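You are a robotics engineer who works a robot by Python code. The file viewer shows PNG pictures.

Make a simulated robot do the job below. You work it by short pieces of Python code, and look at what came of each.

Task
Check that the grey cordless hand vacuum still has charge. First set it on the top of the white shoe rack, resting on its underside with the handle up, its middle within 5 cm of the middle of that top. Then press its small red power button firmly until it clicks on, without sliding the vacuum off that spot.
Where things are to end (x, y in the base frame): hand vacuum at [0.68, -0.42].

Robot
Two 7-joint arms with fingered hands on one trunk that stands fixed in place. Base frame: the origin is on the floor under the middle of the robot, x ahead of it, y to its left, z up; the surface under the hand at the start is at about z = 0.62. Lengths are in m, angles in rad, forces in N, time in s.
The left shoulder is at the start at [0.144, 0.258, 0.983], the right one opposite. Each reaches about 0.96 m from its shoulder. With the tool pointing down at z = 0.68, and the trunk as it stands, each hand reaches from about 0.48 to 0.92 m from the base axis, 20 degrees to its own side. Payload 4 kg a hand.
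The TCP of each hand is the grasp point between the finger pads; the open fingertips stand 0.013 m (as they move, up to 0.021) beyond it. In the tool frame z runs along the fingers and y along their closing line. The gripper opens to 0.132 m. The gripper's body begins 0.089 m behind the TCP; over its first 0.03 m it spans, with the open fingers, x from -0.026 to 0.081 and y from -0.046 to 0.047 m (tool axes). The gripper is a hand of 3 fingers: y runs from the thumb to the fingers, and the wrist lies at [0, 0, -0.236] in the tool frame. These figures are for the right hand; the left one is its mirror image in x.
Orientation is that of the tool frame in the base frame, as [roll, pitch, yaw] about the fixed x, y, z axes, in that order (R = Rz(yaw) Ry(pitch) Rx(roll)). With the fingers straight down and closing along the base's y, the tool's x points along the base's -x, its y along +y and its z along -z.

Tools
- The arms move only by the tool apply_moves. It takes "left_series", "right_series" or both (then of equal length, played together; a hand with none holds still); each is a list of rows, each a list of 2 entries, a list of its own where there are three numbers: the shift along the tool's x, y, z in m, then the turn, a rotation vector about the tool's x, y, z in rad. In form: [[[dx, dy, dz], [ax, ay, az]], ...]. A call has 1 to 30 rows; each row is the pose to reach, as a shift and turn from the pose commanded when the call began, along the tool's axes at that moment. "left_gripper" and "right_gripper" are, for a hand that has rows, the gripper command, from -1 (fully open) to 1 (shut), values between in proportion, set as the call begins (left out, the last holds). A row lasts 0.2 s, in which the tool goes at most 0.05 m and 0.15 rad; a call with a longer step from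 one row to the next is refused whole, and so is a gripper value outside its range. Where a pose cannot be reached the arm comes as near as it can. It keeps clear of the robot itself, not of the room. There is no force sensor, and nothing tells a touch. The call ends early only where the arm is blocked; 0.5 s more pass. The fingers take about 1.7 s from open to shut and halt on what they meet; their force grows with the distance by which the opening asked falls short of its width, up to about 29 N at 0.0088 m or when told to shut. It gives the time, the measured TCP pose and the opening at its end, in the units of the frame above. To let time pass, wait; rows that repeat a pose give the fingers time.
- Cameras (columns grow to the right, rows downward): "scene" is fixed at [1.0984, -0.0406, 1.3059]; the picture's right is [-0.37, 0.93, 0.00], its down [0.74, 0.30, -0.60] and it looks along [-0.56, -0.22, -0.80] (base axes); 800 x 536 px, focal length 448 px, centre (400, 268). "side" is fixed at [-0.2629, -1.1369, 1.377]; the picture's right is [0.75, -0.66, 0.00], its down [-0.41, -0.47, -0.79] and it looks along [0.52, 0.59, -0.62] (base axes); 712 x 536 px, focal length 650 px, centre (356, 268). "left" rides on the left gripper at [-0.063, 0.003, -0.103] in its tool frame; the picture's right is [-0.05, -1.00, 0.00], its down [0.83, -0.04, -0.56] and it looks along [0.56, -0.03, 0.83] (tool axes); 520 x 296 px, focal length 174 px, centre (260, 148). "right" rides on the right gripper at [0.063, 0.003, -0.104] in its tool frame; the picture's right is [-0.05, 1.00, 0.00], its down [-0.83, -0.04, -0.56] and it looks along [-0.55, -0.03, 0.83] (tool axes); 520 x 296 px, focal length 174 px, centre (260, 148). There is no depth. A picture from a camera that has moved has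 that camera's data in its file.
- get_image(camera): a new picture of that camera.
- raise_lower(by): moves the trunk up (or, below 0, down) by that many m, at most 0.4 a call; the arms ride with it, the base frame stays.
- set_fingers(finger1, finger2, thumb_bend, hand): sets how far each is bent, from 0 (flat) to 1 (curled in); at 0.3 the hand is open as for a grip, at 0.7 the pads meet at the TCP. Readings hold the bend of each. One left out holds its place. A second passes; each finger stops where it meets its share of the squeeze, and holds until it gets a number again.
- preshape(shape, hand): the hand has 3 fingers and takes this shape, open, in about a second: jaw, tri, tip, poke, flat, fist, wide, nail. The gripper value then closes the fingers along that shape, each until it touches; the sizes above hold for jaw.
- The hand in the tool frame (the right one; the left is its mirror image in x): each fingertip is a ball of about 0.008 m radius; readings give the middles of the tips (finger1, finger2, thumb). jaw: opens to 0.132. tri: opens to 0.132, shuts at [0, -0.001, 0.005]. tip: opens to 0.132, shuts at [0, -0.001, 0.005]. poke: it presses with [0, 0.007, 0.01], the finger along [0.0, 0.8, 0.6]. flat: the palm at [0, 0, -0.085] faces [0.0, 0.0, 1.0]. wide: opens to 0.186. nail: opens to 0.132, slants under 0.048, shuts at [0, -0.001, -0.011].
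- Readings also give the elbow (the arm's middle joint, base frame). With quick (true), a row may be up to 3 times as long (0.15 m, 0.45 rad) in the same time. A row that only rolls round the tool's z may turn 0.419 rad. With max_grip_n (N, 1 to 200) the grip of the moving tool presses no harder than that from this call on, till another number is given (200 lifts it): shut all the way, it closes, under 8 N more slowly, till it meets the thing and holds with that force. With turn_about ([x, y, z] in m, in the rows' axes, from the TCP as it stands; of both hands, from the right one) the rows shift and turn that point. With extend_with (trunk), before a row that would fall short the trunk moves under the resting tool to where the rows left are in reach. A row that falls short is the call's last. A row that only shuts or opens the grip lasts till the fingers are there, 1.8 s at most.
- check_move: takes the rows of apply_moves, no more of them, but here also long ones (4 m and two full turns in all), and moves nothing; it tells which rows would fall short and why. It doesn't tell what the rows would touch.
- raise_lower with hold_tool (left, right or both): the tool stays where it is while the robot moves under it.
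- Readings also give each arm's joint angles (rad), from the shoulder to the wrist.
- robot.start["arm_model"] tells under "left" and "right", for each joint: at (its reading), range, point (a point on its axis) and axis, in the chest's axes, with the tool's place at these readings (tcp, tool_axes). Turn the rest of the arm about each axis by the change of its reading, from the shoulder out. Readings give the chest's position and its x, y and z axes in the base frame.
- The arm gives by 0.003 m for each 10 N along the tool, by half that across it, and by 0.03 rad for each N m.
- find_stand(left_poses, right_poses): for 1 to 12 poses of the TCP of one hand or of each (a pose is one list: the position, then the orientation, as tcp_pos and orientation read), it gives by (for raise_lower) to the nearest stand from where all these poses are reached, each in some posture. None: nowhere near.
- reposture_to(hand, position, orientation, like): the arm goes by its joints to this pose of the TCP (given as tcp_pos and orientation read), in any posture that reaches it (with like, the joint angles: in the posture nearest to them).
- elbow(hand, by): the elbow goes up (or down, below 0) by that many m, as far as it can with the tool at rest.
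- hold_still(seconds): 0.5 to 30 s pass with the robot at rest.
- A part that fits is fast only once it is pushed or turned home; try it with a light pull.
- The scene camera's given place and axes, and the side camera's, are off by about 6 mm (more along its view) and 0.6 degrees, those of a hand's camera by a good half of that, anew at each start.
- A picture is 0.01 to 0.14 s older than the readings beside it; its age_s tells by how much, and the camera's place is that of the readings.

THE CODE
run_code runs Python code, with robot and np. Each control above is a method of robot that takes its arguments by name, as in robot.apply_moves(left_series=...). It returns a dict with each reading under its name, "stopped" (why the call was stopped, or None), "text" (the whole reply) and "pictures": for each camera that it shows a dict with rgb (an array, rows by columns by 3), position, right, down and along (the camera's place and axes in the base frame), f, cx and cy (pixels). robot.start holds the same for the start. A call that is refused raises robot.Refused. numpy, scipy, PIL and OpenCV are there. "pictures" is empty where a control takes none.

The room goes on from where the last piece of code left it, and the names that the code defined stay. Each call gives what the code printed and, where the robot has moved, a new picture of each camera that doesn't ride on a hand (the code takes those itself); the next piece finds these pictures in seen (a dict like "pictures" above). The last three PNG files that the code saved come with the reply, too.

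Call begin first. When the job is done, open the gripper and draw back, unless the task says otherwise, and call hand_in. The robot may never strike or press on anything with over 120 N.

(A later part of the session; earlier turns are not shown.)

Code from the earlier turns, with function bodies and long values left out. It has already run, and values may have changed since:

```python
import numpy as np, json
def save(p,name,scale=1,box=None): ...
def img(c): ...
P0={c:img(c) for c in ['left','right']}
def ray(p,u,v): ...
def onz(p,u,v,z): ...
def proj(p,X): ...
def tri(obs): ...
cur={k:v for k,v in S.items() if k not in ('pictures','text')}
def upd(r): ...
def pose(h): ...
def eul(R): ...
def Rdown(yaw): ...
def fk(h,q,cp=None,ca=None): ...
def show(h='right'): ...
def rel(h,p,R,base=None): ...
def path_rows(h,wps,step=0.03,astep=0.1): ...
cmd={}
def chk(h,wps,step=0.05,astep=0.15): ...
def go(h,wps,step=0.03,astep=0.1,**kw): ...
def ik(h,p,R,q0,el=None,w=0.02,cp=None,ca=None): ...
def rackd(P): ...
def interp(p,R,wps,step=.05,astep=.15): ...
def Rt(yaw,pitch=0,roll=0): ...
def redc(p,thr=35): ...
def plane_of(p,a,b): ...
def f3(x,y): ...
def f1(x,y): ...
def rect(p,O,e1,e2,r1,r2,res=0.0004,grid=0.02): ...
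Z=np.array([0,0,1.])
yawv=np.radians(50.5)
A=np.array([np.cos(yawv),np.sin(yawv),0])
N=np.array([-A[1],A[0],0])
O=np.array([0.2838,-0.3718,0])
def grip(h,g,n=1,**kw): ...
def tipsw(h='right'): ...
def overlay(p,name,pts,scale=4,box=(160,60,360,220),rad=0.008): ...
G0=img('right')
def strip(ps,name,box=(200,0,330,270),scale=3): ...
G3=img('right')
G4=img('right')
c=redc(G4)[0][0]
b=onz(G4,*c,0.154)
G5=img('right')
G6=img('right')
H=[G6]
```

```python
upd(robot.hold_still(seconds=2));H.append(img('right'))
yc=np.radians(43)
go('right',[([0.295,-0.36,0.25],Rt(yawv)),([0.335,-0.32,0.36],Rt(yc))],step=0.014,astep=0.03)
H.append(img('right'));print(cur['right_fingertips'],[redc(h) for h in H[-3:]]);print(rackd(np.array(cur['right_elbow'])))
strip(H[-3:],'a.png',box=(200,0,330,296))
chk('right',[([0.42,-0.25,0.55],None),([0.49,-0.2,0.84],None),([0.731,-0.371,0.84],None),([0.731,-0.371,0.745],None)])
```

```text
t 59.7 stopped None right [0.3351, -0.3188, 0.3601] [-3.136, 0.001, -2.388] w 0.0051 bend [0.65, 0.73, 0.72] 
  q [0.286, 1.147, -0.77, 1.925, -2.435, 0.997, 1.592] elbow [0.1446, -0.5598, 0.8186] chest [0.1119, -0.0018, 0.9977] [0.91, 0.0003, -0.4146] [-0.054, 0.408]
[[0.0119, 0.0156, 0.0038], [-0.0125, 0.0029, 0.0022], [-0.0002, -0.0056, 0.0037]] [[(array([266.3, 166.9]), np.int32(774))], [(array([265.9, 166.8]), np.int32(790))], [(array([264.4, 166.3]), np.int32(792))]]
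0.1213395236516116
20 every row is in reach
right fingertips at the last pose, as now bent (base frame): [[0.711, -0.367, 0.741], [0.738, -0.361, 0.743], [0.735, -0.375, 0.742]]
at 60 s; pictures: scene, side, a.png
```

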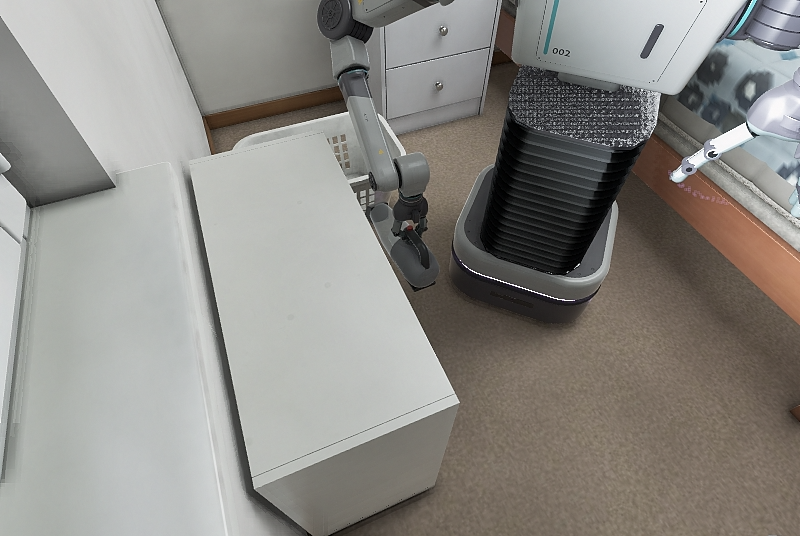

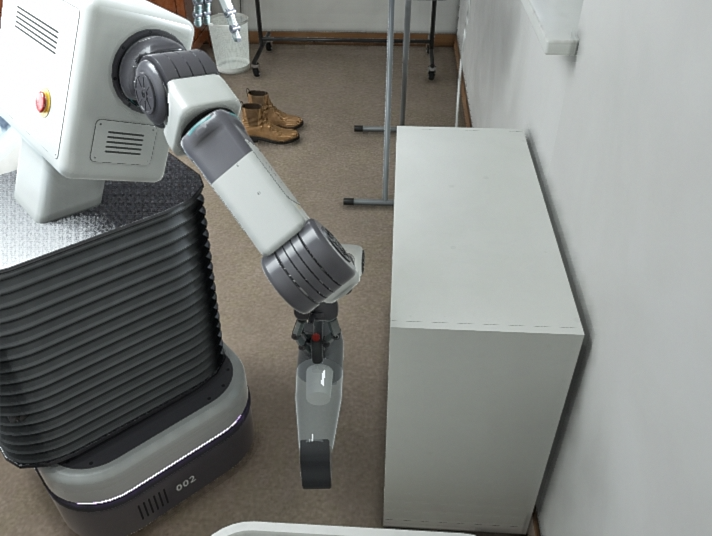

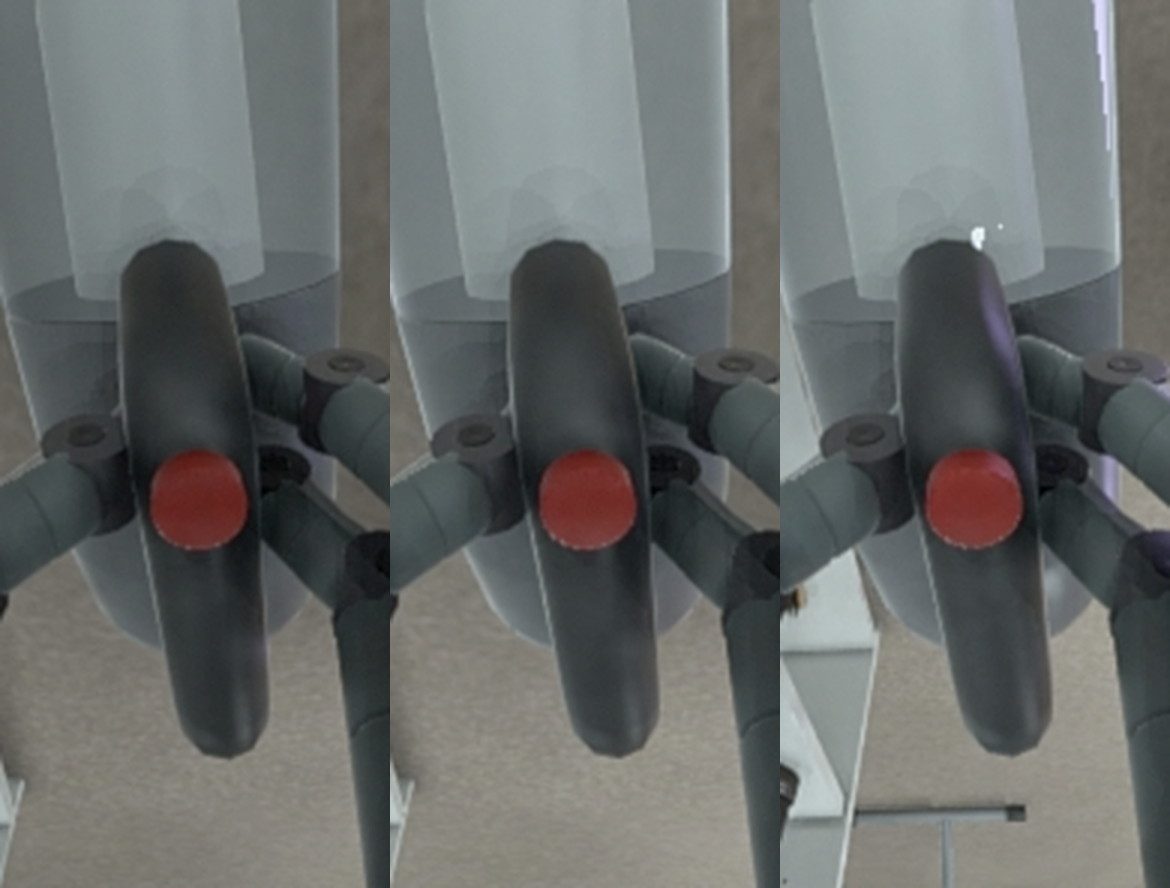

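```python
yc=np.radians(41)
go('right',[([0.43,-0.235,0.52],Rt(yc)),([0.51,-0.165,0.68],None)],step=0.018,astep=0.03)
H.append(img('right'));print(cur['right_fingertips'],redc(H[-1]));print(rackd(np.array(cur['right_elbow'])))
chk('right',[([0.53,-0.16,0.85],None),([0.731,-0.371,0.85],None),([0.731,-0.371,0.745],None)])
save(H[-1],'r.png',2)
```

```text
t 65.2 stopped None right [0.5084, -0.1645, 0.6821] [3.141, 0.003, -2.421] w 0.005 bend [0.66, 0.73, 0.72] 
  q [1.269, 0.826, -0.92, 2.056, -1.965, 1.838, 1.868] elbow [0.3456, -0.4914, 0.8365] chest [0.1134, -0.0005, 0.9982] [0.9102, 0.0001, -0.4142] [-0.054, 0.408]
[[0.0119, 0.0156, 0.0038], [-0.0126, 0.0024, 0.0036], [-0.0002, -0.0056, 0.0037]] [(array([264. , 165.3]), np.int32(785)), (array([499.5, 286.4]), np.int32(654)), (array([436.9, 281.8]), np.int32(12)), (array([450.4, 281.3]), np.int32(9)), (array([468.1, 292.3]), np.int32(5))]
0.027577164466275377
13 every row is in reach
right fingertips at the last pose, as now bent (base frame): [[0.711, -0.367, 0.741], [0.739, -0.361, 0.742], [0.735, -0.375, 0.742]]
at 65 s; pictures: scene, side, r.png
```

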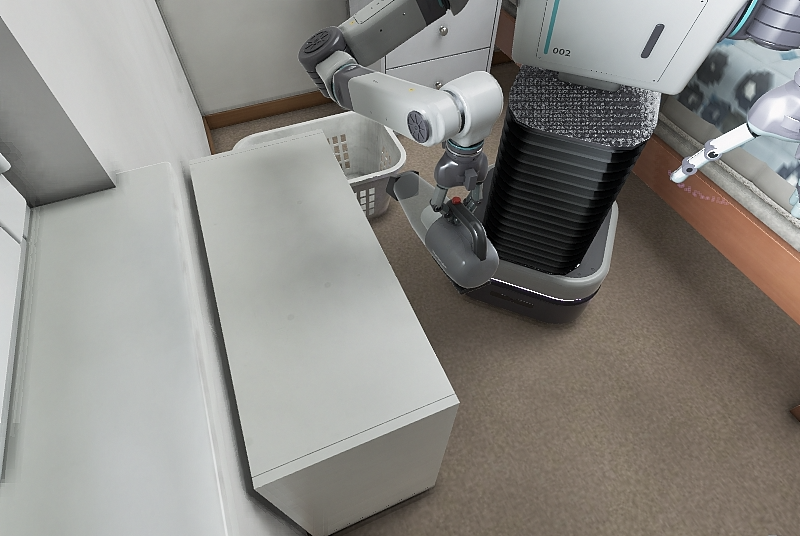

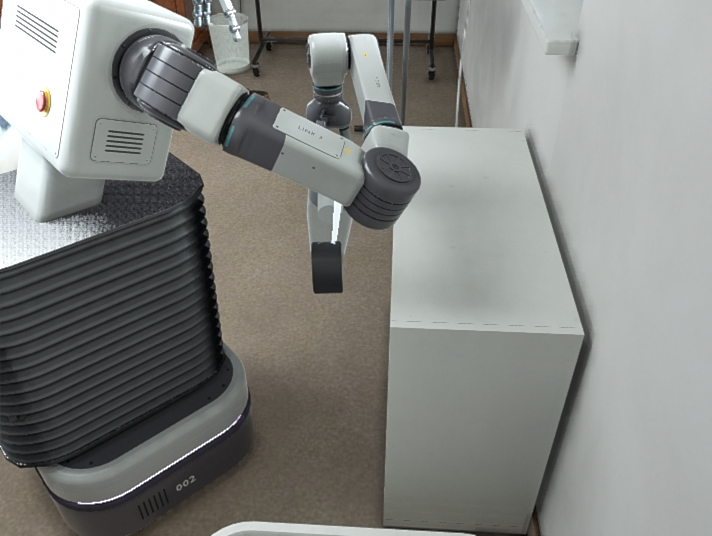

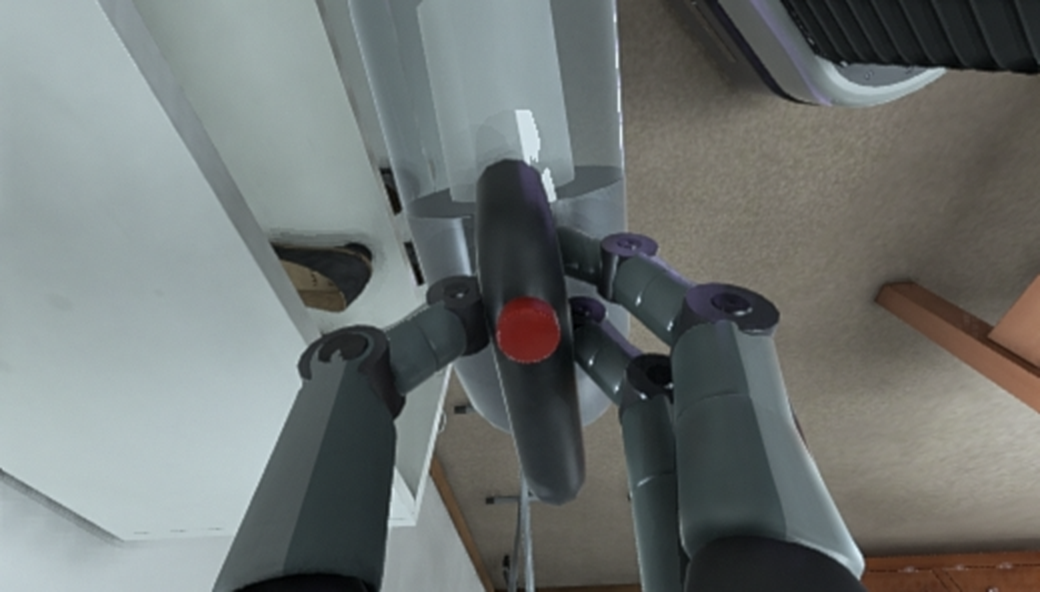

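```python
go('right',[([0.545,-0.145,0.85],None)],step=0.018,astep=0.03)
H.append(img('right'));print(cur['right_fingertips'],redc(H[-1])[0])
c1=img('scene');c2=img('side')
save(c1,'a.png',4,(360,90,580,300));save(c2,'b.png',4,(270,60,430,260))
```

```text
t 67.7 stopped None right [0.5451, -0.1448, 0.8518] [3.141, 0.001, -2.421] w 0.0052 bend [0.66, 0.73, 0.72] 
  q [1.988, 0.794, -1.29, 1.88, -1.492, 1.833, 1.946] elbow [0.4018, -0.4782, 0.9939] chest [0.1135, -0.0002, 0.9984] [0.9103, -0.0001, -0.414] [-0.054, 0.408]
[[0.0119, 0.0156, 0.0038], [-0.0118, 0.0017, 0.0018], [-0.0002, -0.0056, 0.0037]] (array([263.9, 165. ]), np.int32(827))
at 68 s; pictures: scene, side, a.png, b.png
```

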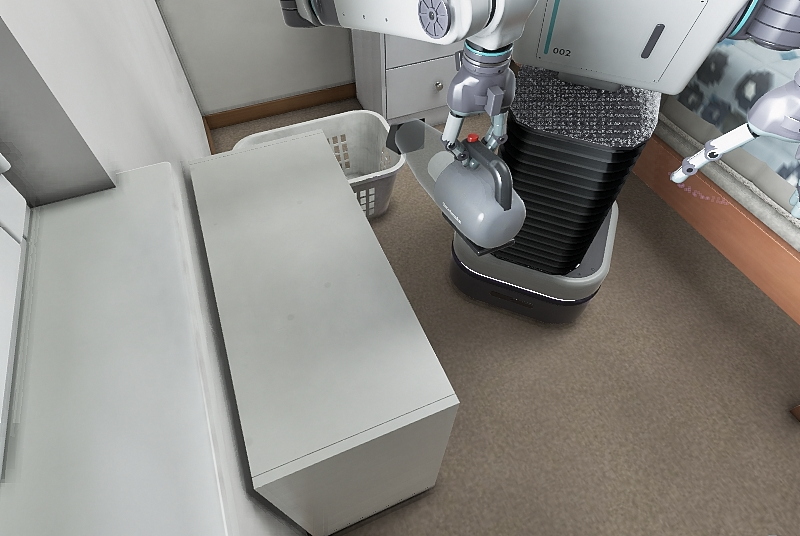

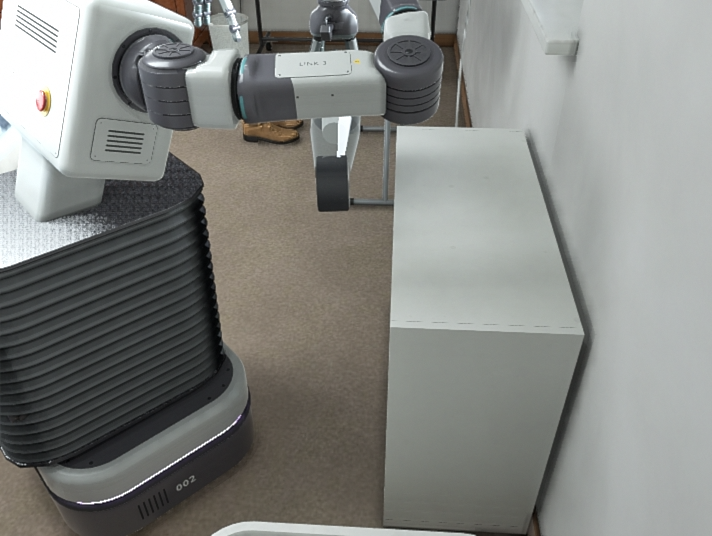

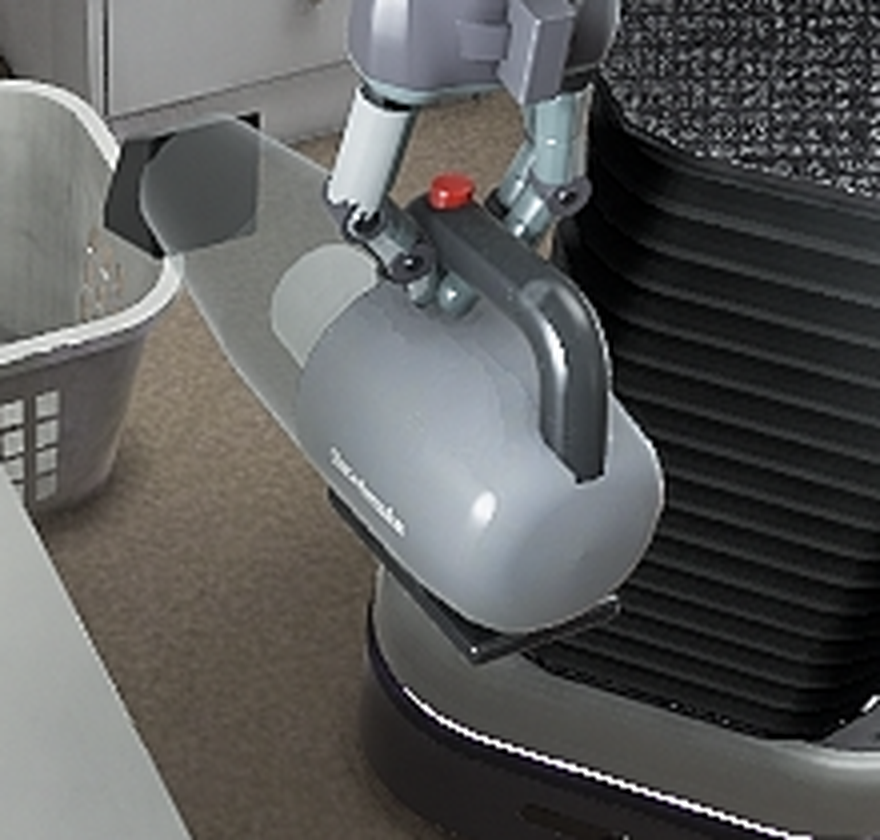

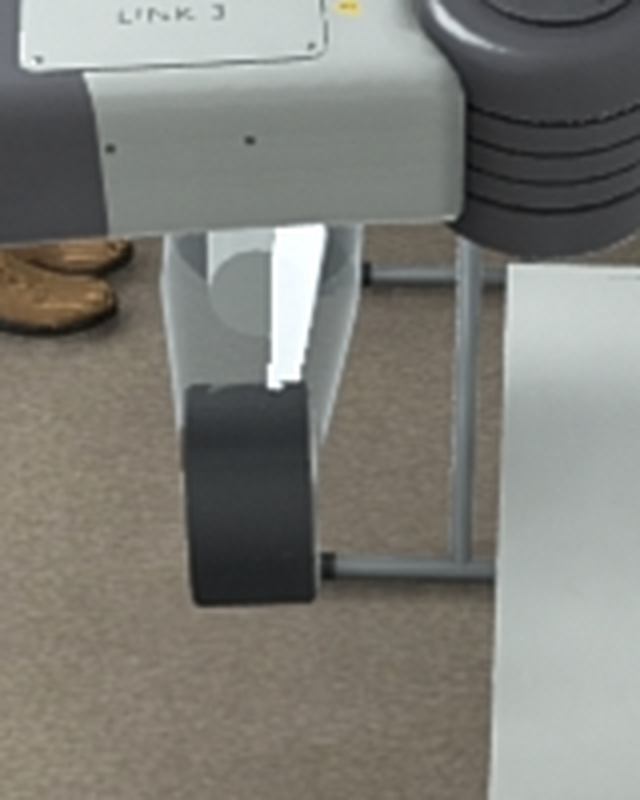

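```python
pT,RT=pose('right')
Xn,res=tri([(c1,360+106/4,90+226/4),(c2,270+316/4,60+602/4)]);print('nose low corner',Xn,res,RT.T@(Xn-pT))
Xn2,res=tri([(c1,360+122/4,90+140/4),(c2,270+308/4,60+385/4)]);print('nose top corner',Xn2,res,RT.T@(Xn2-pT))
bb=tri([(c1,360+452/4,90+186/4),(H[-1],263.9,165)]);print(bb,RT.T@(bb[0]-pT))
for z in (0.735,0.745,0.755):
    a=onz(c1,360+478/4,90+663/4,z);b=onz(c1,360+620/4,90+610/4,z);print(z,RT.T@(a-pT),RT.T@(b-pT))
print('nose from first pictures',[(onz(P0['left'],270+x/6,30+y/6,0.01)-O)@A for x,y in((433,502),(483,462))])
```

```text
nose low corner [ 0.4006 -0.3539  0.7079] [array([-0.3023,  0.143 ]), array([-0.3593, -0.1638])] [ 0.2467 -0.0619  0.1436]
nose top corner [ 0.4329 -0.3223  0.7944] [array([ 3.3122, -1.6681]), array([3.455 , 1.4129])] [ 0.2015 -0.0594  0.0572]
(array([ 0.539 , -0.1482,  0.8874]), [array([ 0.4555, -0.0858]), array([-1.205 , -0.5002])]) [ 0.0068  0.0015 -0.0356]
0.735 [-0.1006 -0.0157  0.1169] [-0.0945  0.0521  0.1169]
0.745 [-0.1073 -0.0205  0.1069] [-0.1013  0.0462  0.1069]
0.755 [-0.114  -0.0252  0.0969] [-0.1082  0.0403  0.0969]
nose from first pictures [np.float64(-0.2785865988009892), np.float64(-0.27849158967690946)]
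at 68 s; pictures: none, as the robot has not moved
```

```python
yp=np.radians(39);Rp=Rt(yp,0.05)
PT=np.array([0.729,-0.371,0])
go('right',[(PT+0.85*Z,Rp)],step=0.018,astep=0.03)
go('right',[(PT+0.79*Z,Rp)],step=0.012,astep=0.03)
K=[img('right')];print(cur['right_fingertips'],redc(K[-1])[0])
c1=img('scene');c2=img('side')
save(c1,'a.png',4,(200,90,420,340));save(c2,'b.png',4,(390,90,560,300));save(K[-1],'r.png',2)
```

```text
t 71.7 stopped None right [0.7299, -0.3717, 0.8483] [3.139, -0.052, -2.461] w 0.0052 bend [0.66, 0.73, 0.72] 
  q [2.033, 0.846, -1.337, 1.121, -1.686, 1.862, 1.15] elbow [0.3883, -0.4932, 1.0004] chest [0.1144, 0.0, 0.9987] [0.9102, 0.0003, -0.4142] [-0.054, 0.408]
t 74.0 stopped None right [0.7299, -0.371, 0.7901] [3.139, -0.052, -2.461] w 0.0052 bend [0.66, 0.73, 0.72] 
  q [1.941, 0.871, -1.347, 1.164, -1.696, 1.766, 1.168] elbow [0.3844, -0.4984, 0.9774] chest [0.1145, -0.0001, 0.9987] [0.9101, 0.0004, -0.4144] [-0.054, 0.408]
[[0.0119, 0.0156, 0.0038], [-0.0118, 0.0017, 0.0018], [-0.0002, -0.0056, 0.0037]] (array([263.7, 162.7]), np.int32(828))
at 74 s; pictures: scene, side, a.png, b.png, r.png
```

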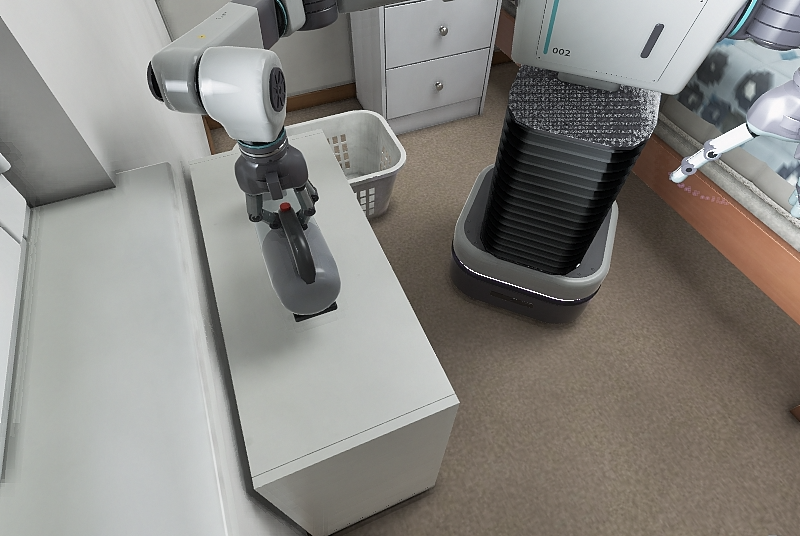

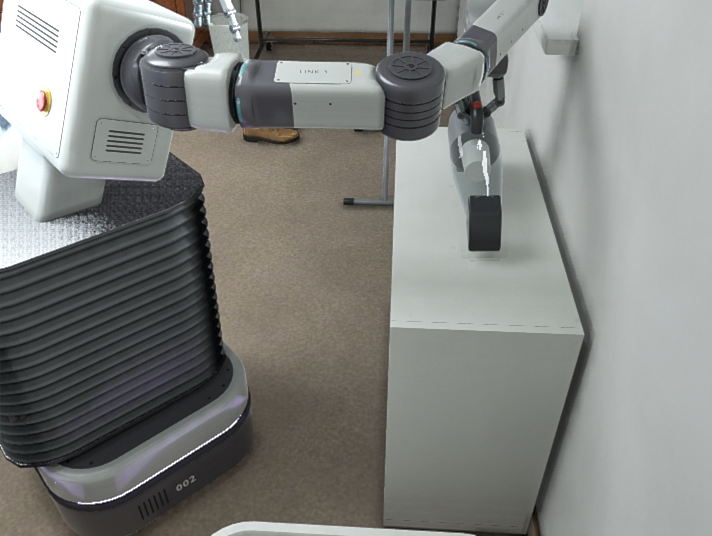

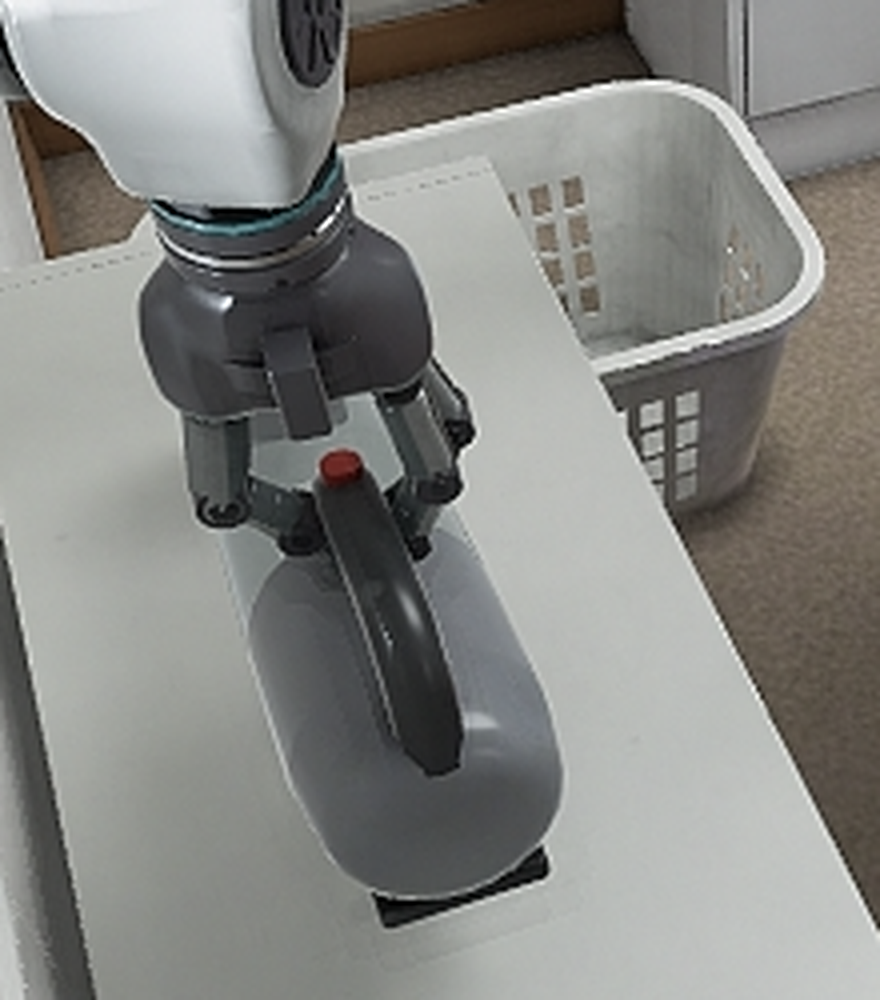

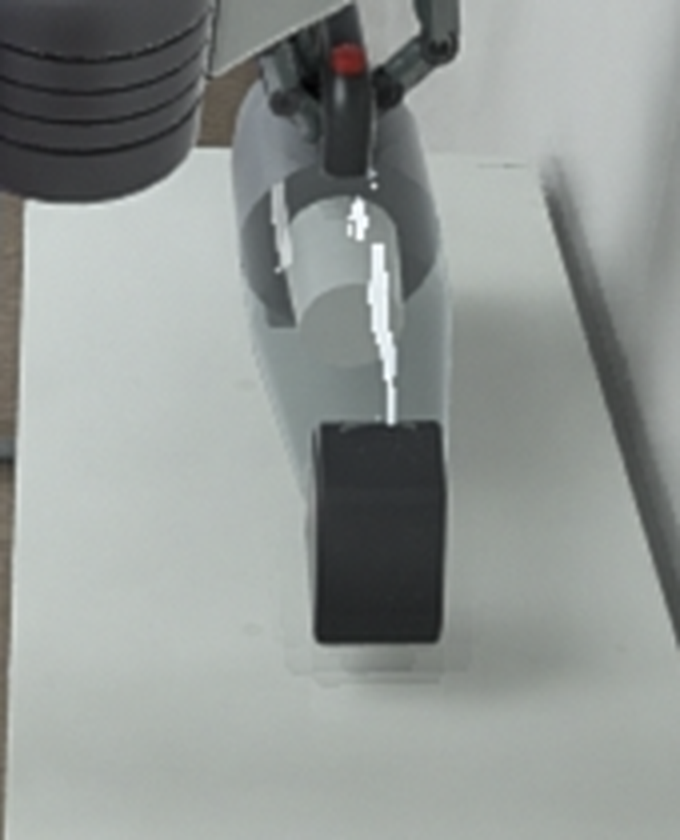

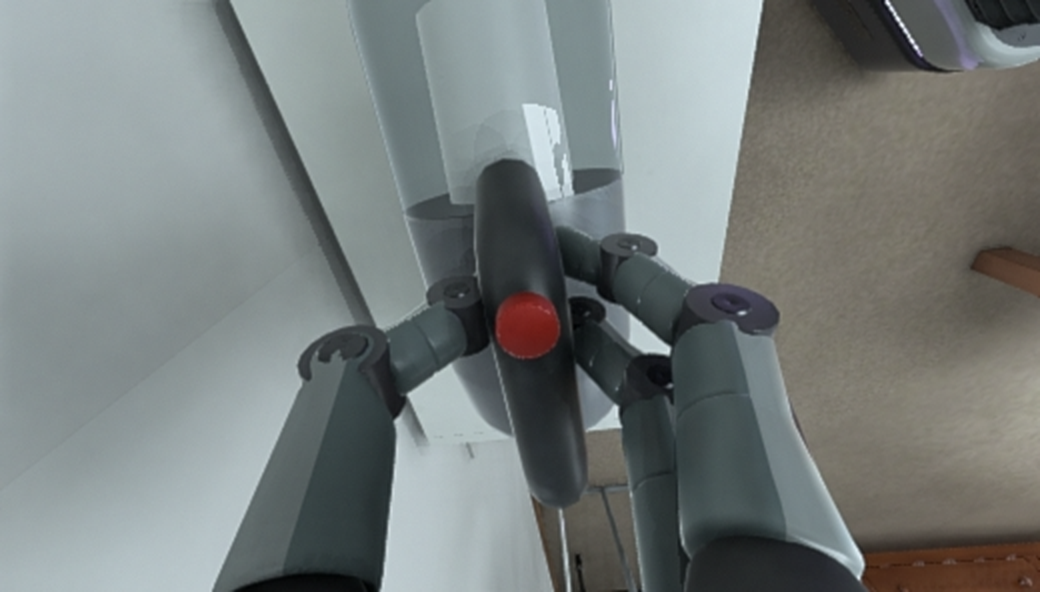

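```python
def edge(p,u0,u1,v0,v1):
    g=p['rgb'][v0:v1,u0:u1].astype(float).mean((1,2));i=np.argmax(np.diff(g));d=np.diff(g)[max(i-1,0):i+2].clip(0)
    return round(v0+1+float((d*np.arange(max(i-1,0),max(i-1,0)+len(d))).sum()/d.sum()),2)
def track():
    a,b,k=img('scene'),img('side'),img('right');K.append(k)
    print('  z',cur['right_tcp_pos'][2],'nose v',edge(b,480,492,240,275),'foot v',edge(a,316,320,308,345),'button',redc(k)[0][0]);return a,b
track()
for z in (0.775,0.768,0.762,0.757,0.752):
    r=upd(robot.apply_moves(right_series=[rel('right',PT+(z+cmd['right'][0][2])/2*Z,Rp,cmd['right']),rel('right',PT+z*Z,Rp,cmd['right'])]));cmd['right']=(PT+z*Z,Rp)
    a,b=track()
    if r['stopped']: print(r['stopped']);break
show()
save(a,'a.png',4,(200,120,420,360));save(b,'b.png',4,(390,90,560,300))
```

```text
z 0.7901 nose v 251.03 foot v 315.55 button [263.7 162.8]
  z 0.7748 nose v 256.98 foot v 321.01 button [263.6 162.6]
  z 0.7676 nose v 259.43 foot v 323.31 button [263.6 162.6]
  z 0.7613 nose v 261.08 foot v 324.59 button [264.3 163.5]
  z 0.7574 nose v 261.96 foot v 325.67 button [264.3 164.2]
  z 0.7531 nose v 262.79 foot v 327.26 button [264.5 165.3]
t 77.7 stopped None right [0.7277, -0.3688, 0.7531] [3.139, -0.048, -2.462] w 0.0059 bend [0.66, 0.73, 0.72] 
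  q [1.881, 0.876, -1.354, 1.178, -1.707, 1.703, 1.175] elbow [0.3859, -0.5001, 0.9631] chest [0.1145, 0.0001, 0.9987] [0.9101, 0.0003, -0.4143] [-0.054, 0.408]
at 78 s; pictures: scene, side, a.png, b.png
```

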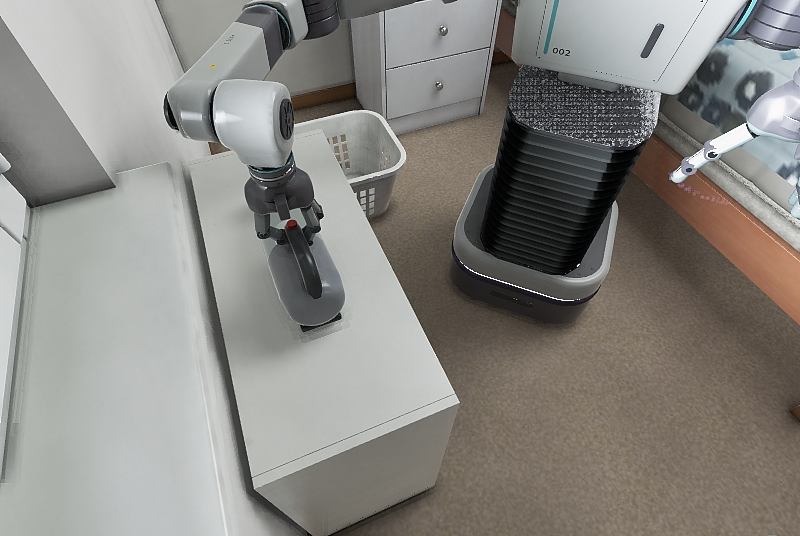

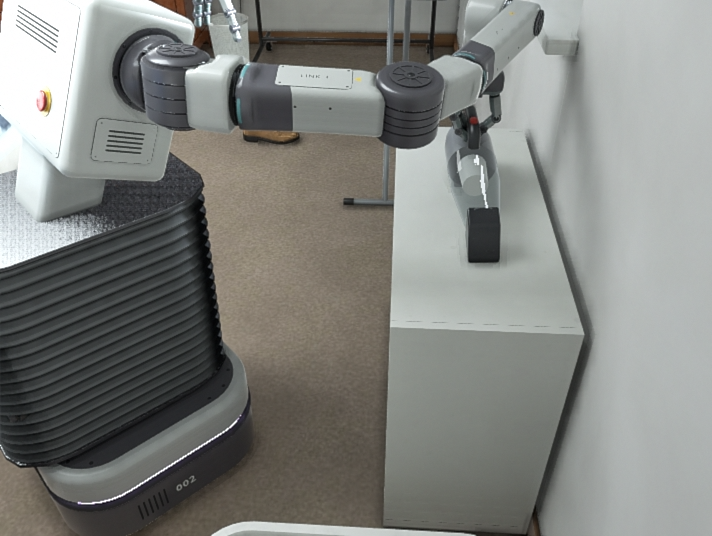

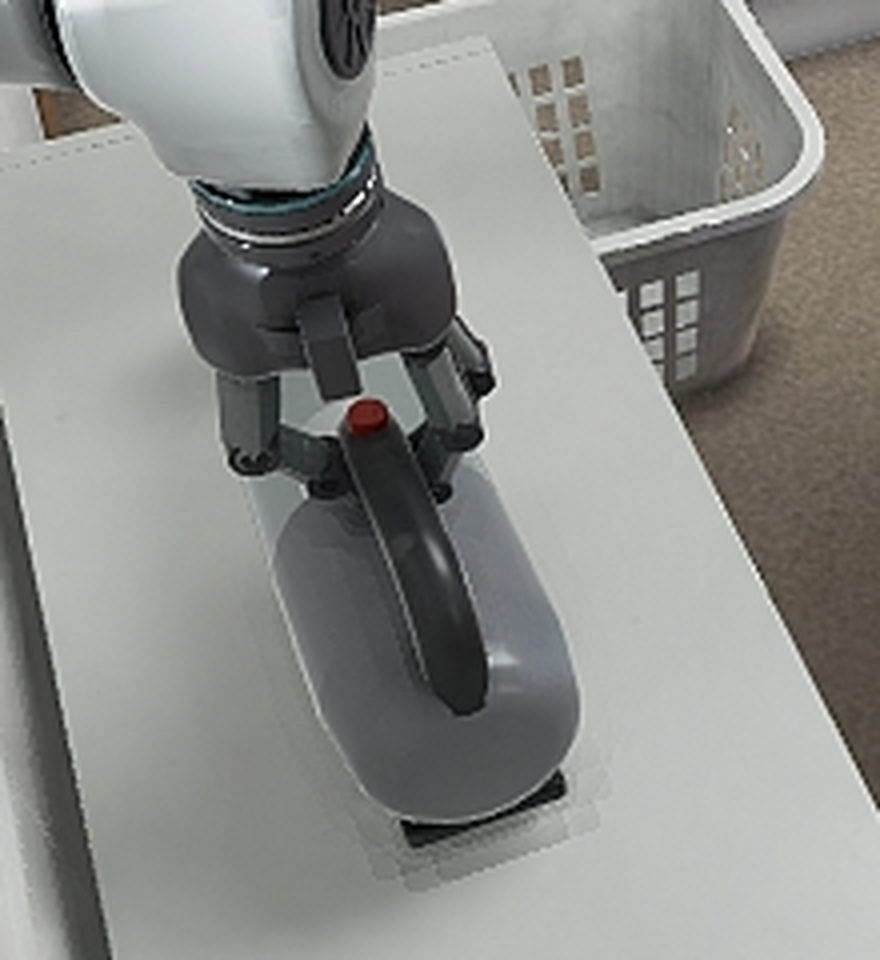

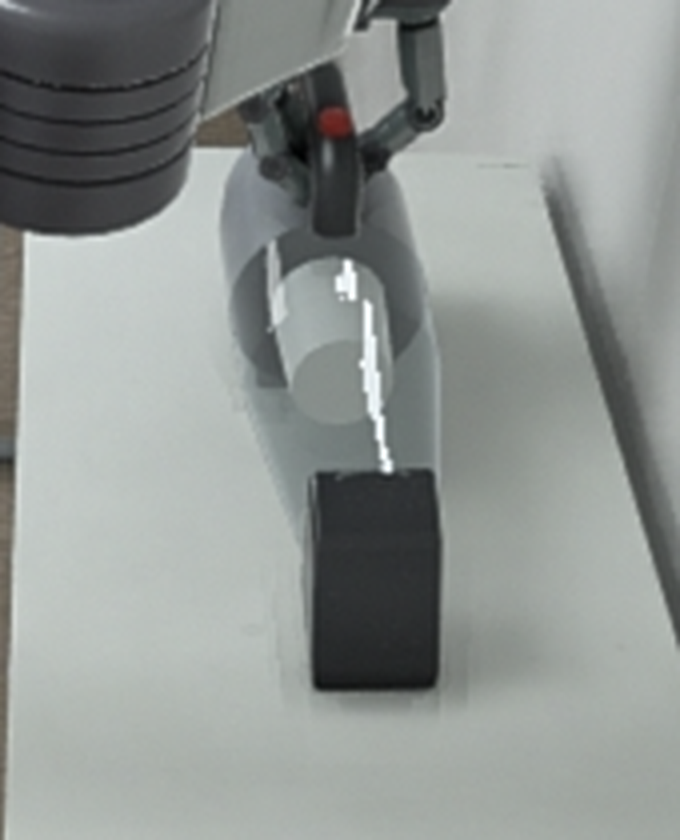

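```python
def stepto(p,R,n=2):
    p0=cmd['right'][0]
    r=upd(robot.apply_moves(right_series=[rel('right',p0+(p-p0)*(i+1)/n,R,cmd['right']) for i in range(n)]));cmd['right']=(np.array(p),R)
    if r['stopped']: print('STOP',r['stopped']);cmd['right']=pose('right')
    return r
for z in (0.749,0.746,0.743,0.740):
    stepto(PT+z*Z,Rp);a,b=track()
show()
save(a,'a.png',4,(200,120,420,360));save(b,'b.png',4,(390,90,560,300))
```

```text
z 0.7494 nose v 263.34 foot v 327.63 button [264.6 166.3]
  z 0.7473 nose v 264.14 foot v 328.27 button [264.5 166.8]
  z 0.744 nose v 264.32 foot v 328.39 button [264.7 167.1]
  z 0.7403 nose v 265.01 foot v 329.22 button [264.6 167.6]
t 80.7 stopped None right [0.729, -0.3717, 0.7403] [3.14, -0.049, -2.461] w 0.0066 bend [0.67, 0.73, 0.72] 
  q [1.895, 0.881, -1.396, 1.178, -1.688, 1.676, 1.176] elbow [0.3842, -0.5028, 0.9638] chest [0.1162, -0.0014, 0.9963] [0.9084, 0.0003, -0.418] [-0.054, 0.408]
at 81 s; pictures: scene, side, a.png, b.png
```

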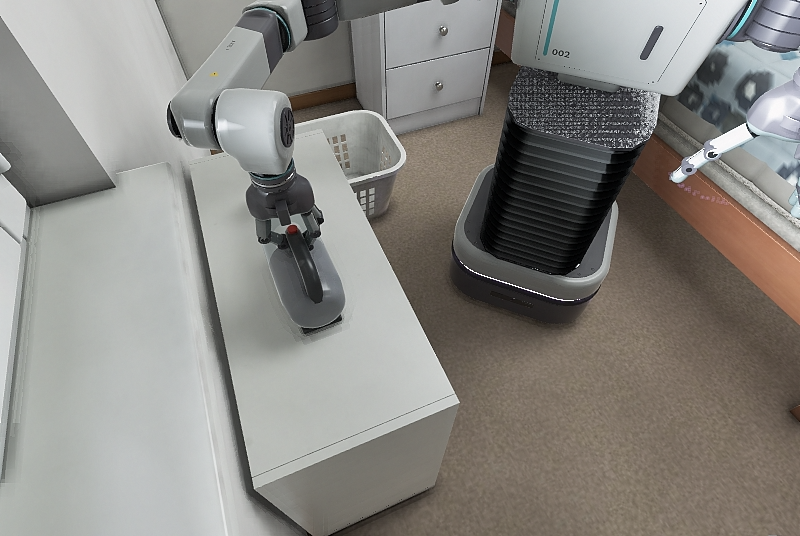

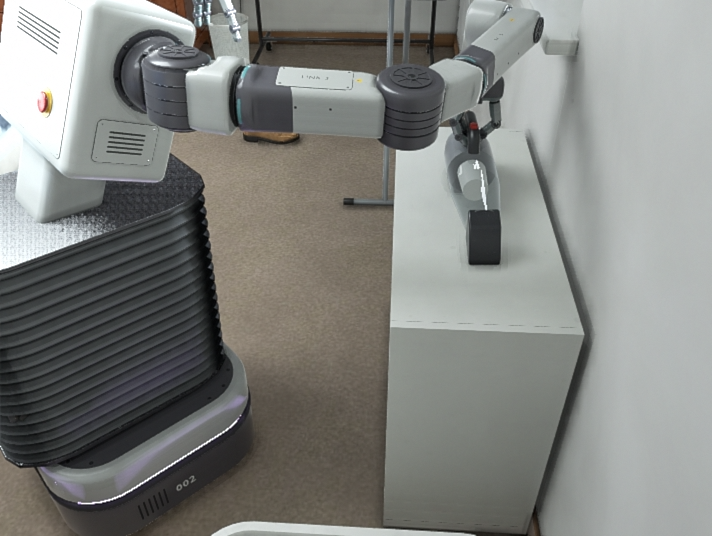

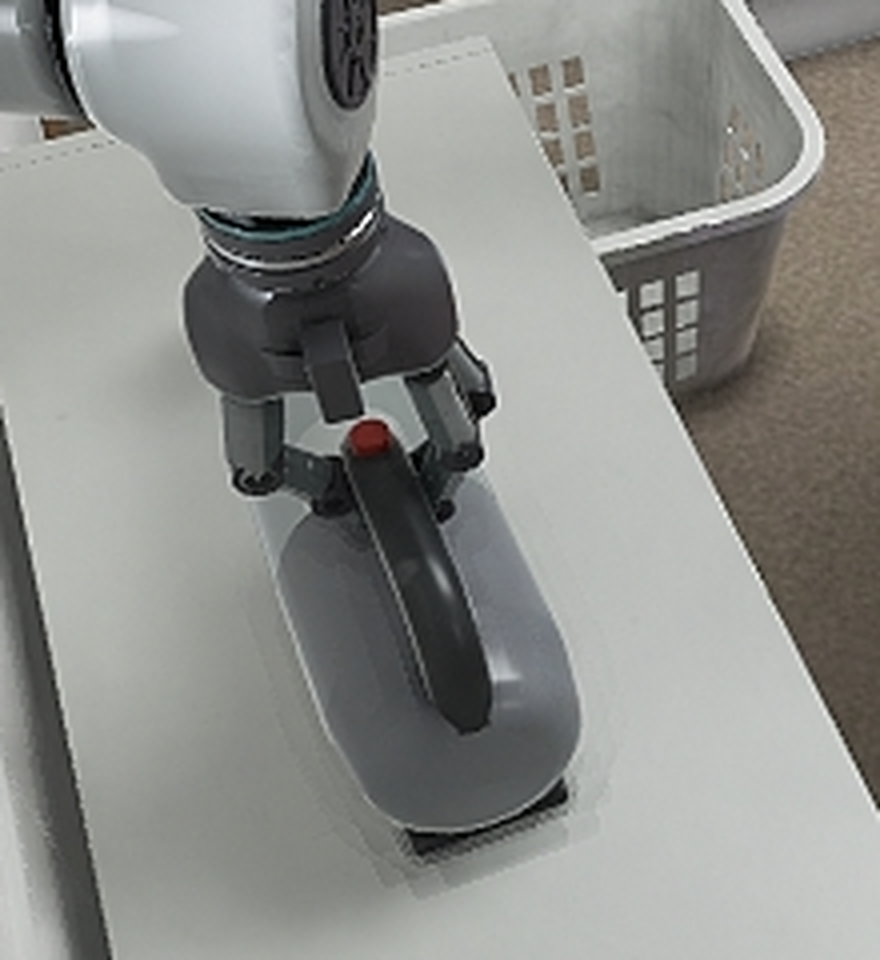

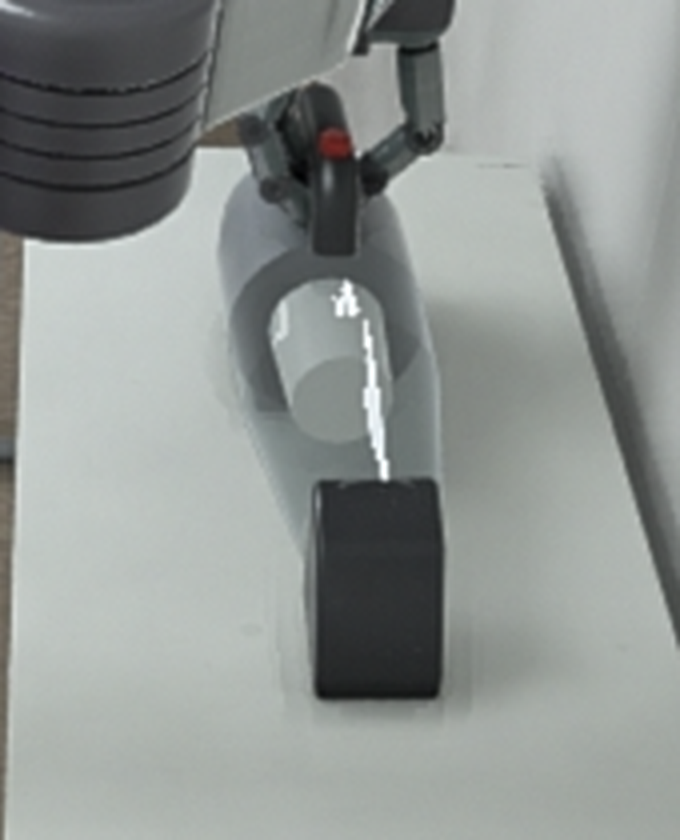

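```python
for z in (0.737,0.7345):
    stepto(PT+z*Z,Rp);a,b=track()
show();print(cur['right_fingertips'])
save(a,'a.png',4,(200,120,420,360));strip([G6,K[0],K[-1]],'b.png',box=(200,0,330,296))
```

```text
z 0.7381 nose v 265.18 foot v 329.38 button [265.1 167.9]
  z 0.7377 nose v 265.3 foot v 332.82 button [264.8 168.3]
t 81.9 stopped None right [0.7295, -0.3707, 0.7377] [3.139, -0.047, -2.462] w 0.0066 bend [0.67, 0.73, 0.72] 
  q [1.89, 0.88, -1.396, 1.173, -1.686, 1.67, 1.173] elbow [0.3845, -0.5005, 0.9654] chest [0.1144, -0.0001, 0.9966] [0.9089, 0.0002, -0.417] [-0.054, 0.408]
[[0.0116, 0.0155, 0.0026], [-0.0123, 0.003, 0.002], [-0.0002, -0.0042, 0.0017]]
at 82 s; pictures: scene, side, a.png, b.png
```

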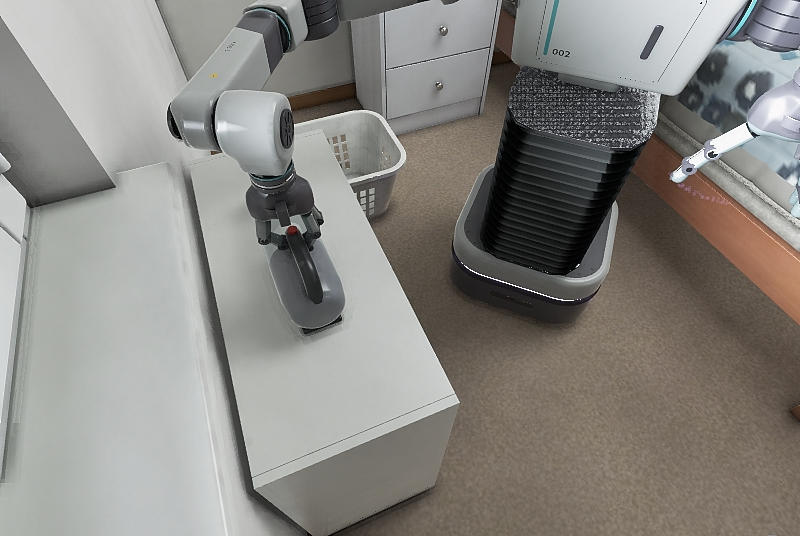

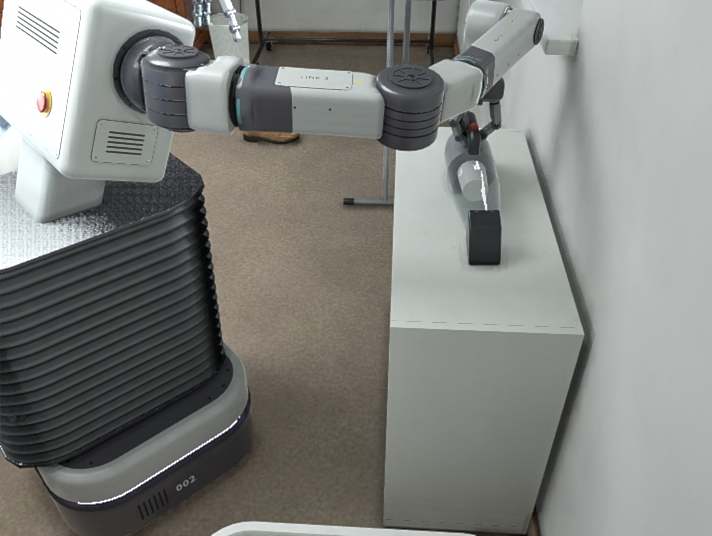

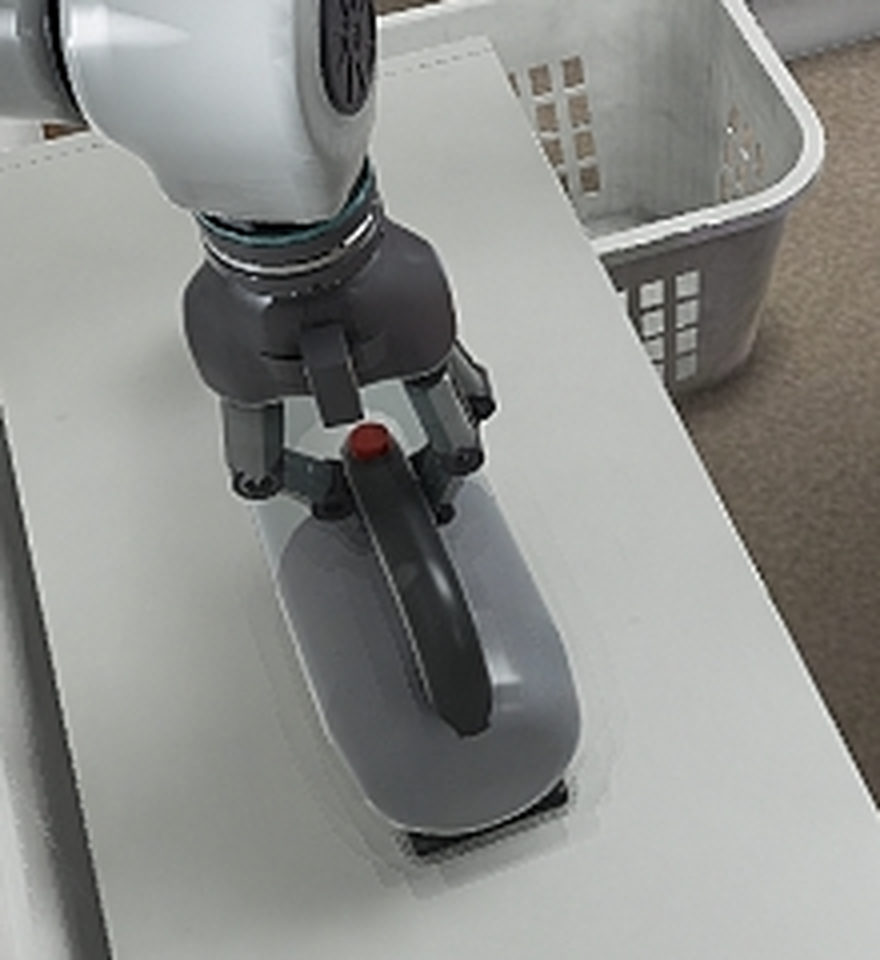

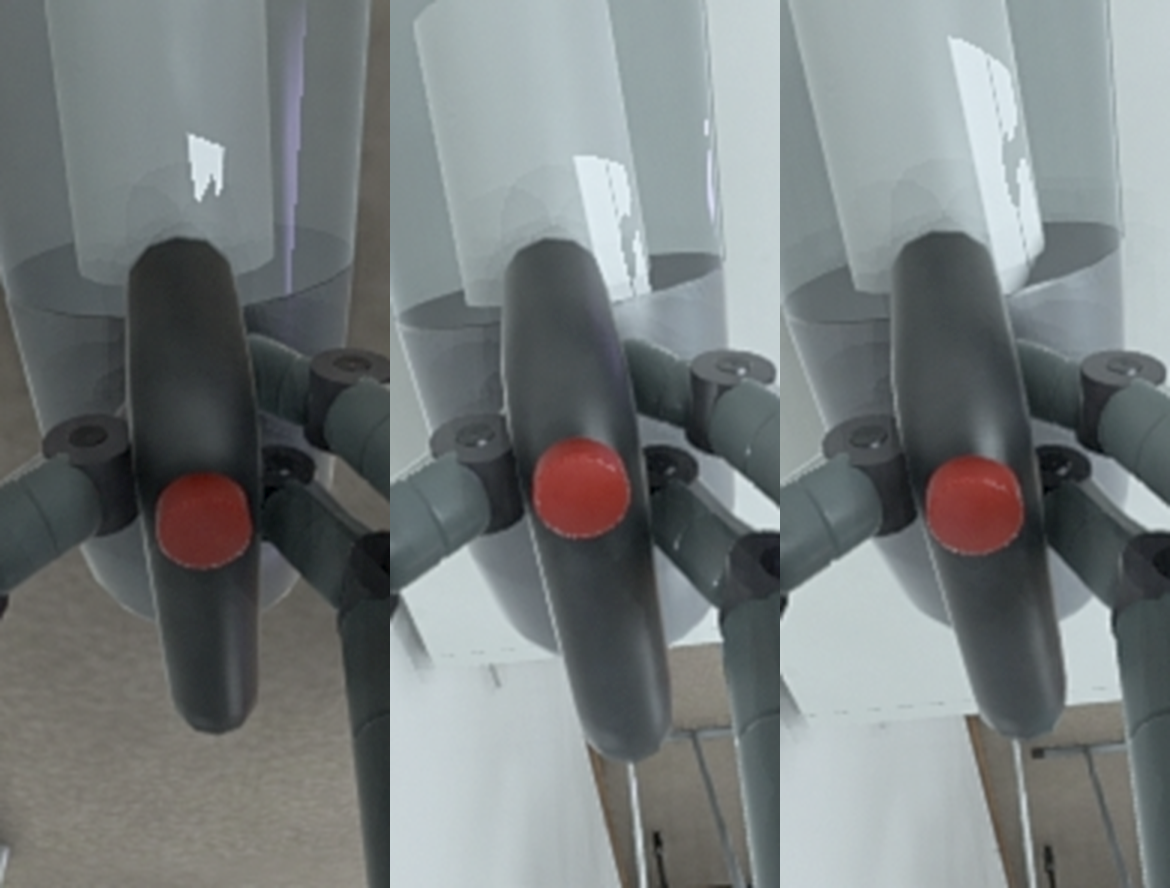

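```python
stepto(PT+0.739*Z,Rp)
for g in (0.8,0.55,0.0):
    grip('right',g,2);print(cur['right_width'],cur['right_fingertips'])
K.append(img('right'));print(redc(K[-1])[0])
go('right',[(PT+0.84*Z,Rt(yp))],step=0.015)
W=[img('right')];save(W[-1],'r.png',2)
c1=img('scene');c2=img('side')
save(c1,'a.png',4,(200,120,420,360));save(c2,'b.png',4,(390,90,560,300))
```

```text
0.0121 [[0.0115, 0.0187, 0.0032], [-0.012, 0.0046, 0.0016], [0.0, -0.0074, 0.0013]]
0.0303 [[0.0117, 0.0226, 0.0048], [-0.0119, 0.023, 0.0055], [-0.0002, -0.0246, 0.0035]]
0.0659 [[0.0119, 0.0414, 0.0049], [-0.0121, 0.0424, 0.0047], [-0.0003, -0.0417, 0.0042]]
(array([266.4, 168.2]), np.int32(784))
t 89.0 stopped None right [0.7276, -0.3712, 0.8408] [-3.136, 0.0, -2.459] w 0.0659 bend [0.5, 0.5, 0.5] 
  q [2.019, 0.888, -1.328, 1.18, -1.665, 1.81, 1.169] elbow [0.3839, -0.5015, 0.9939] chest [0.1139, 0.0009, 0.9963] [0.9091, 0.0001, -0.4166] [-0.054, 0.408]
at 89 s; pictures: scene, side, r.png, a.png, b.png
```

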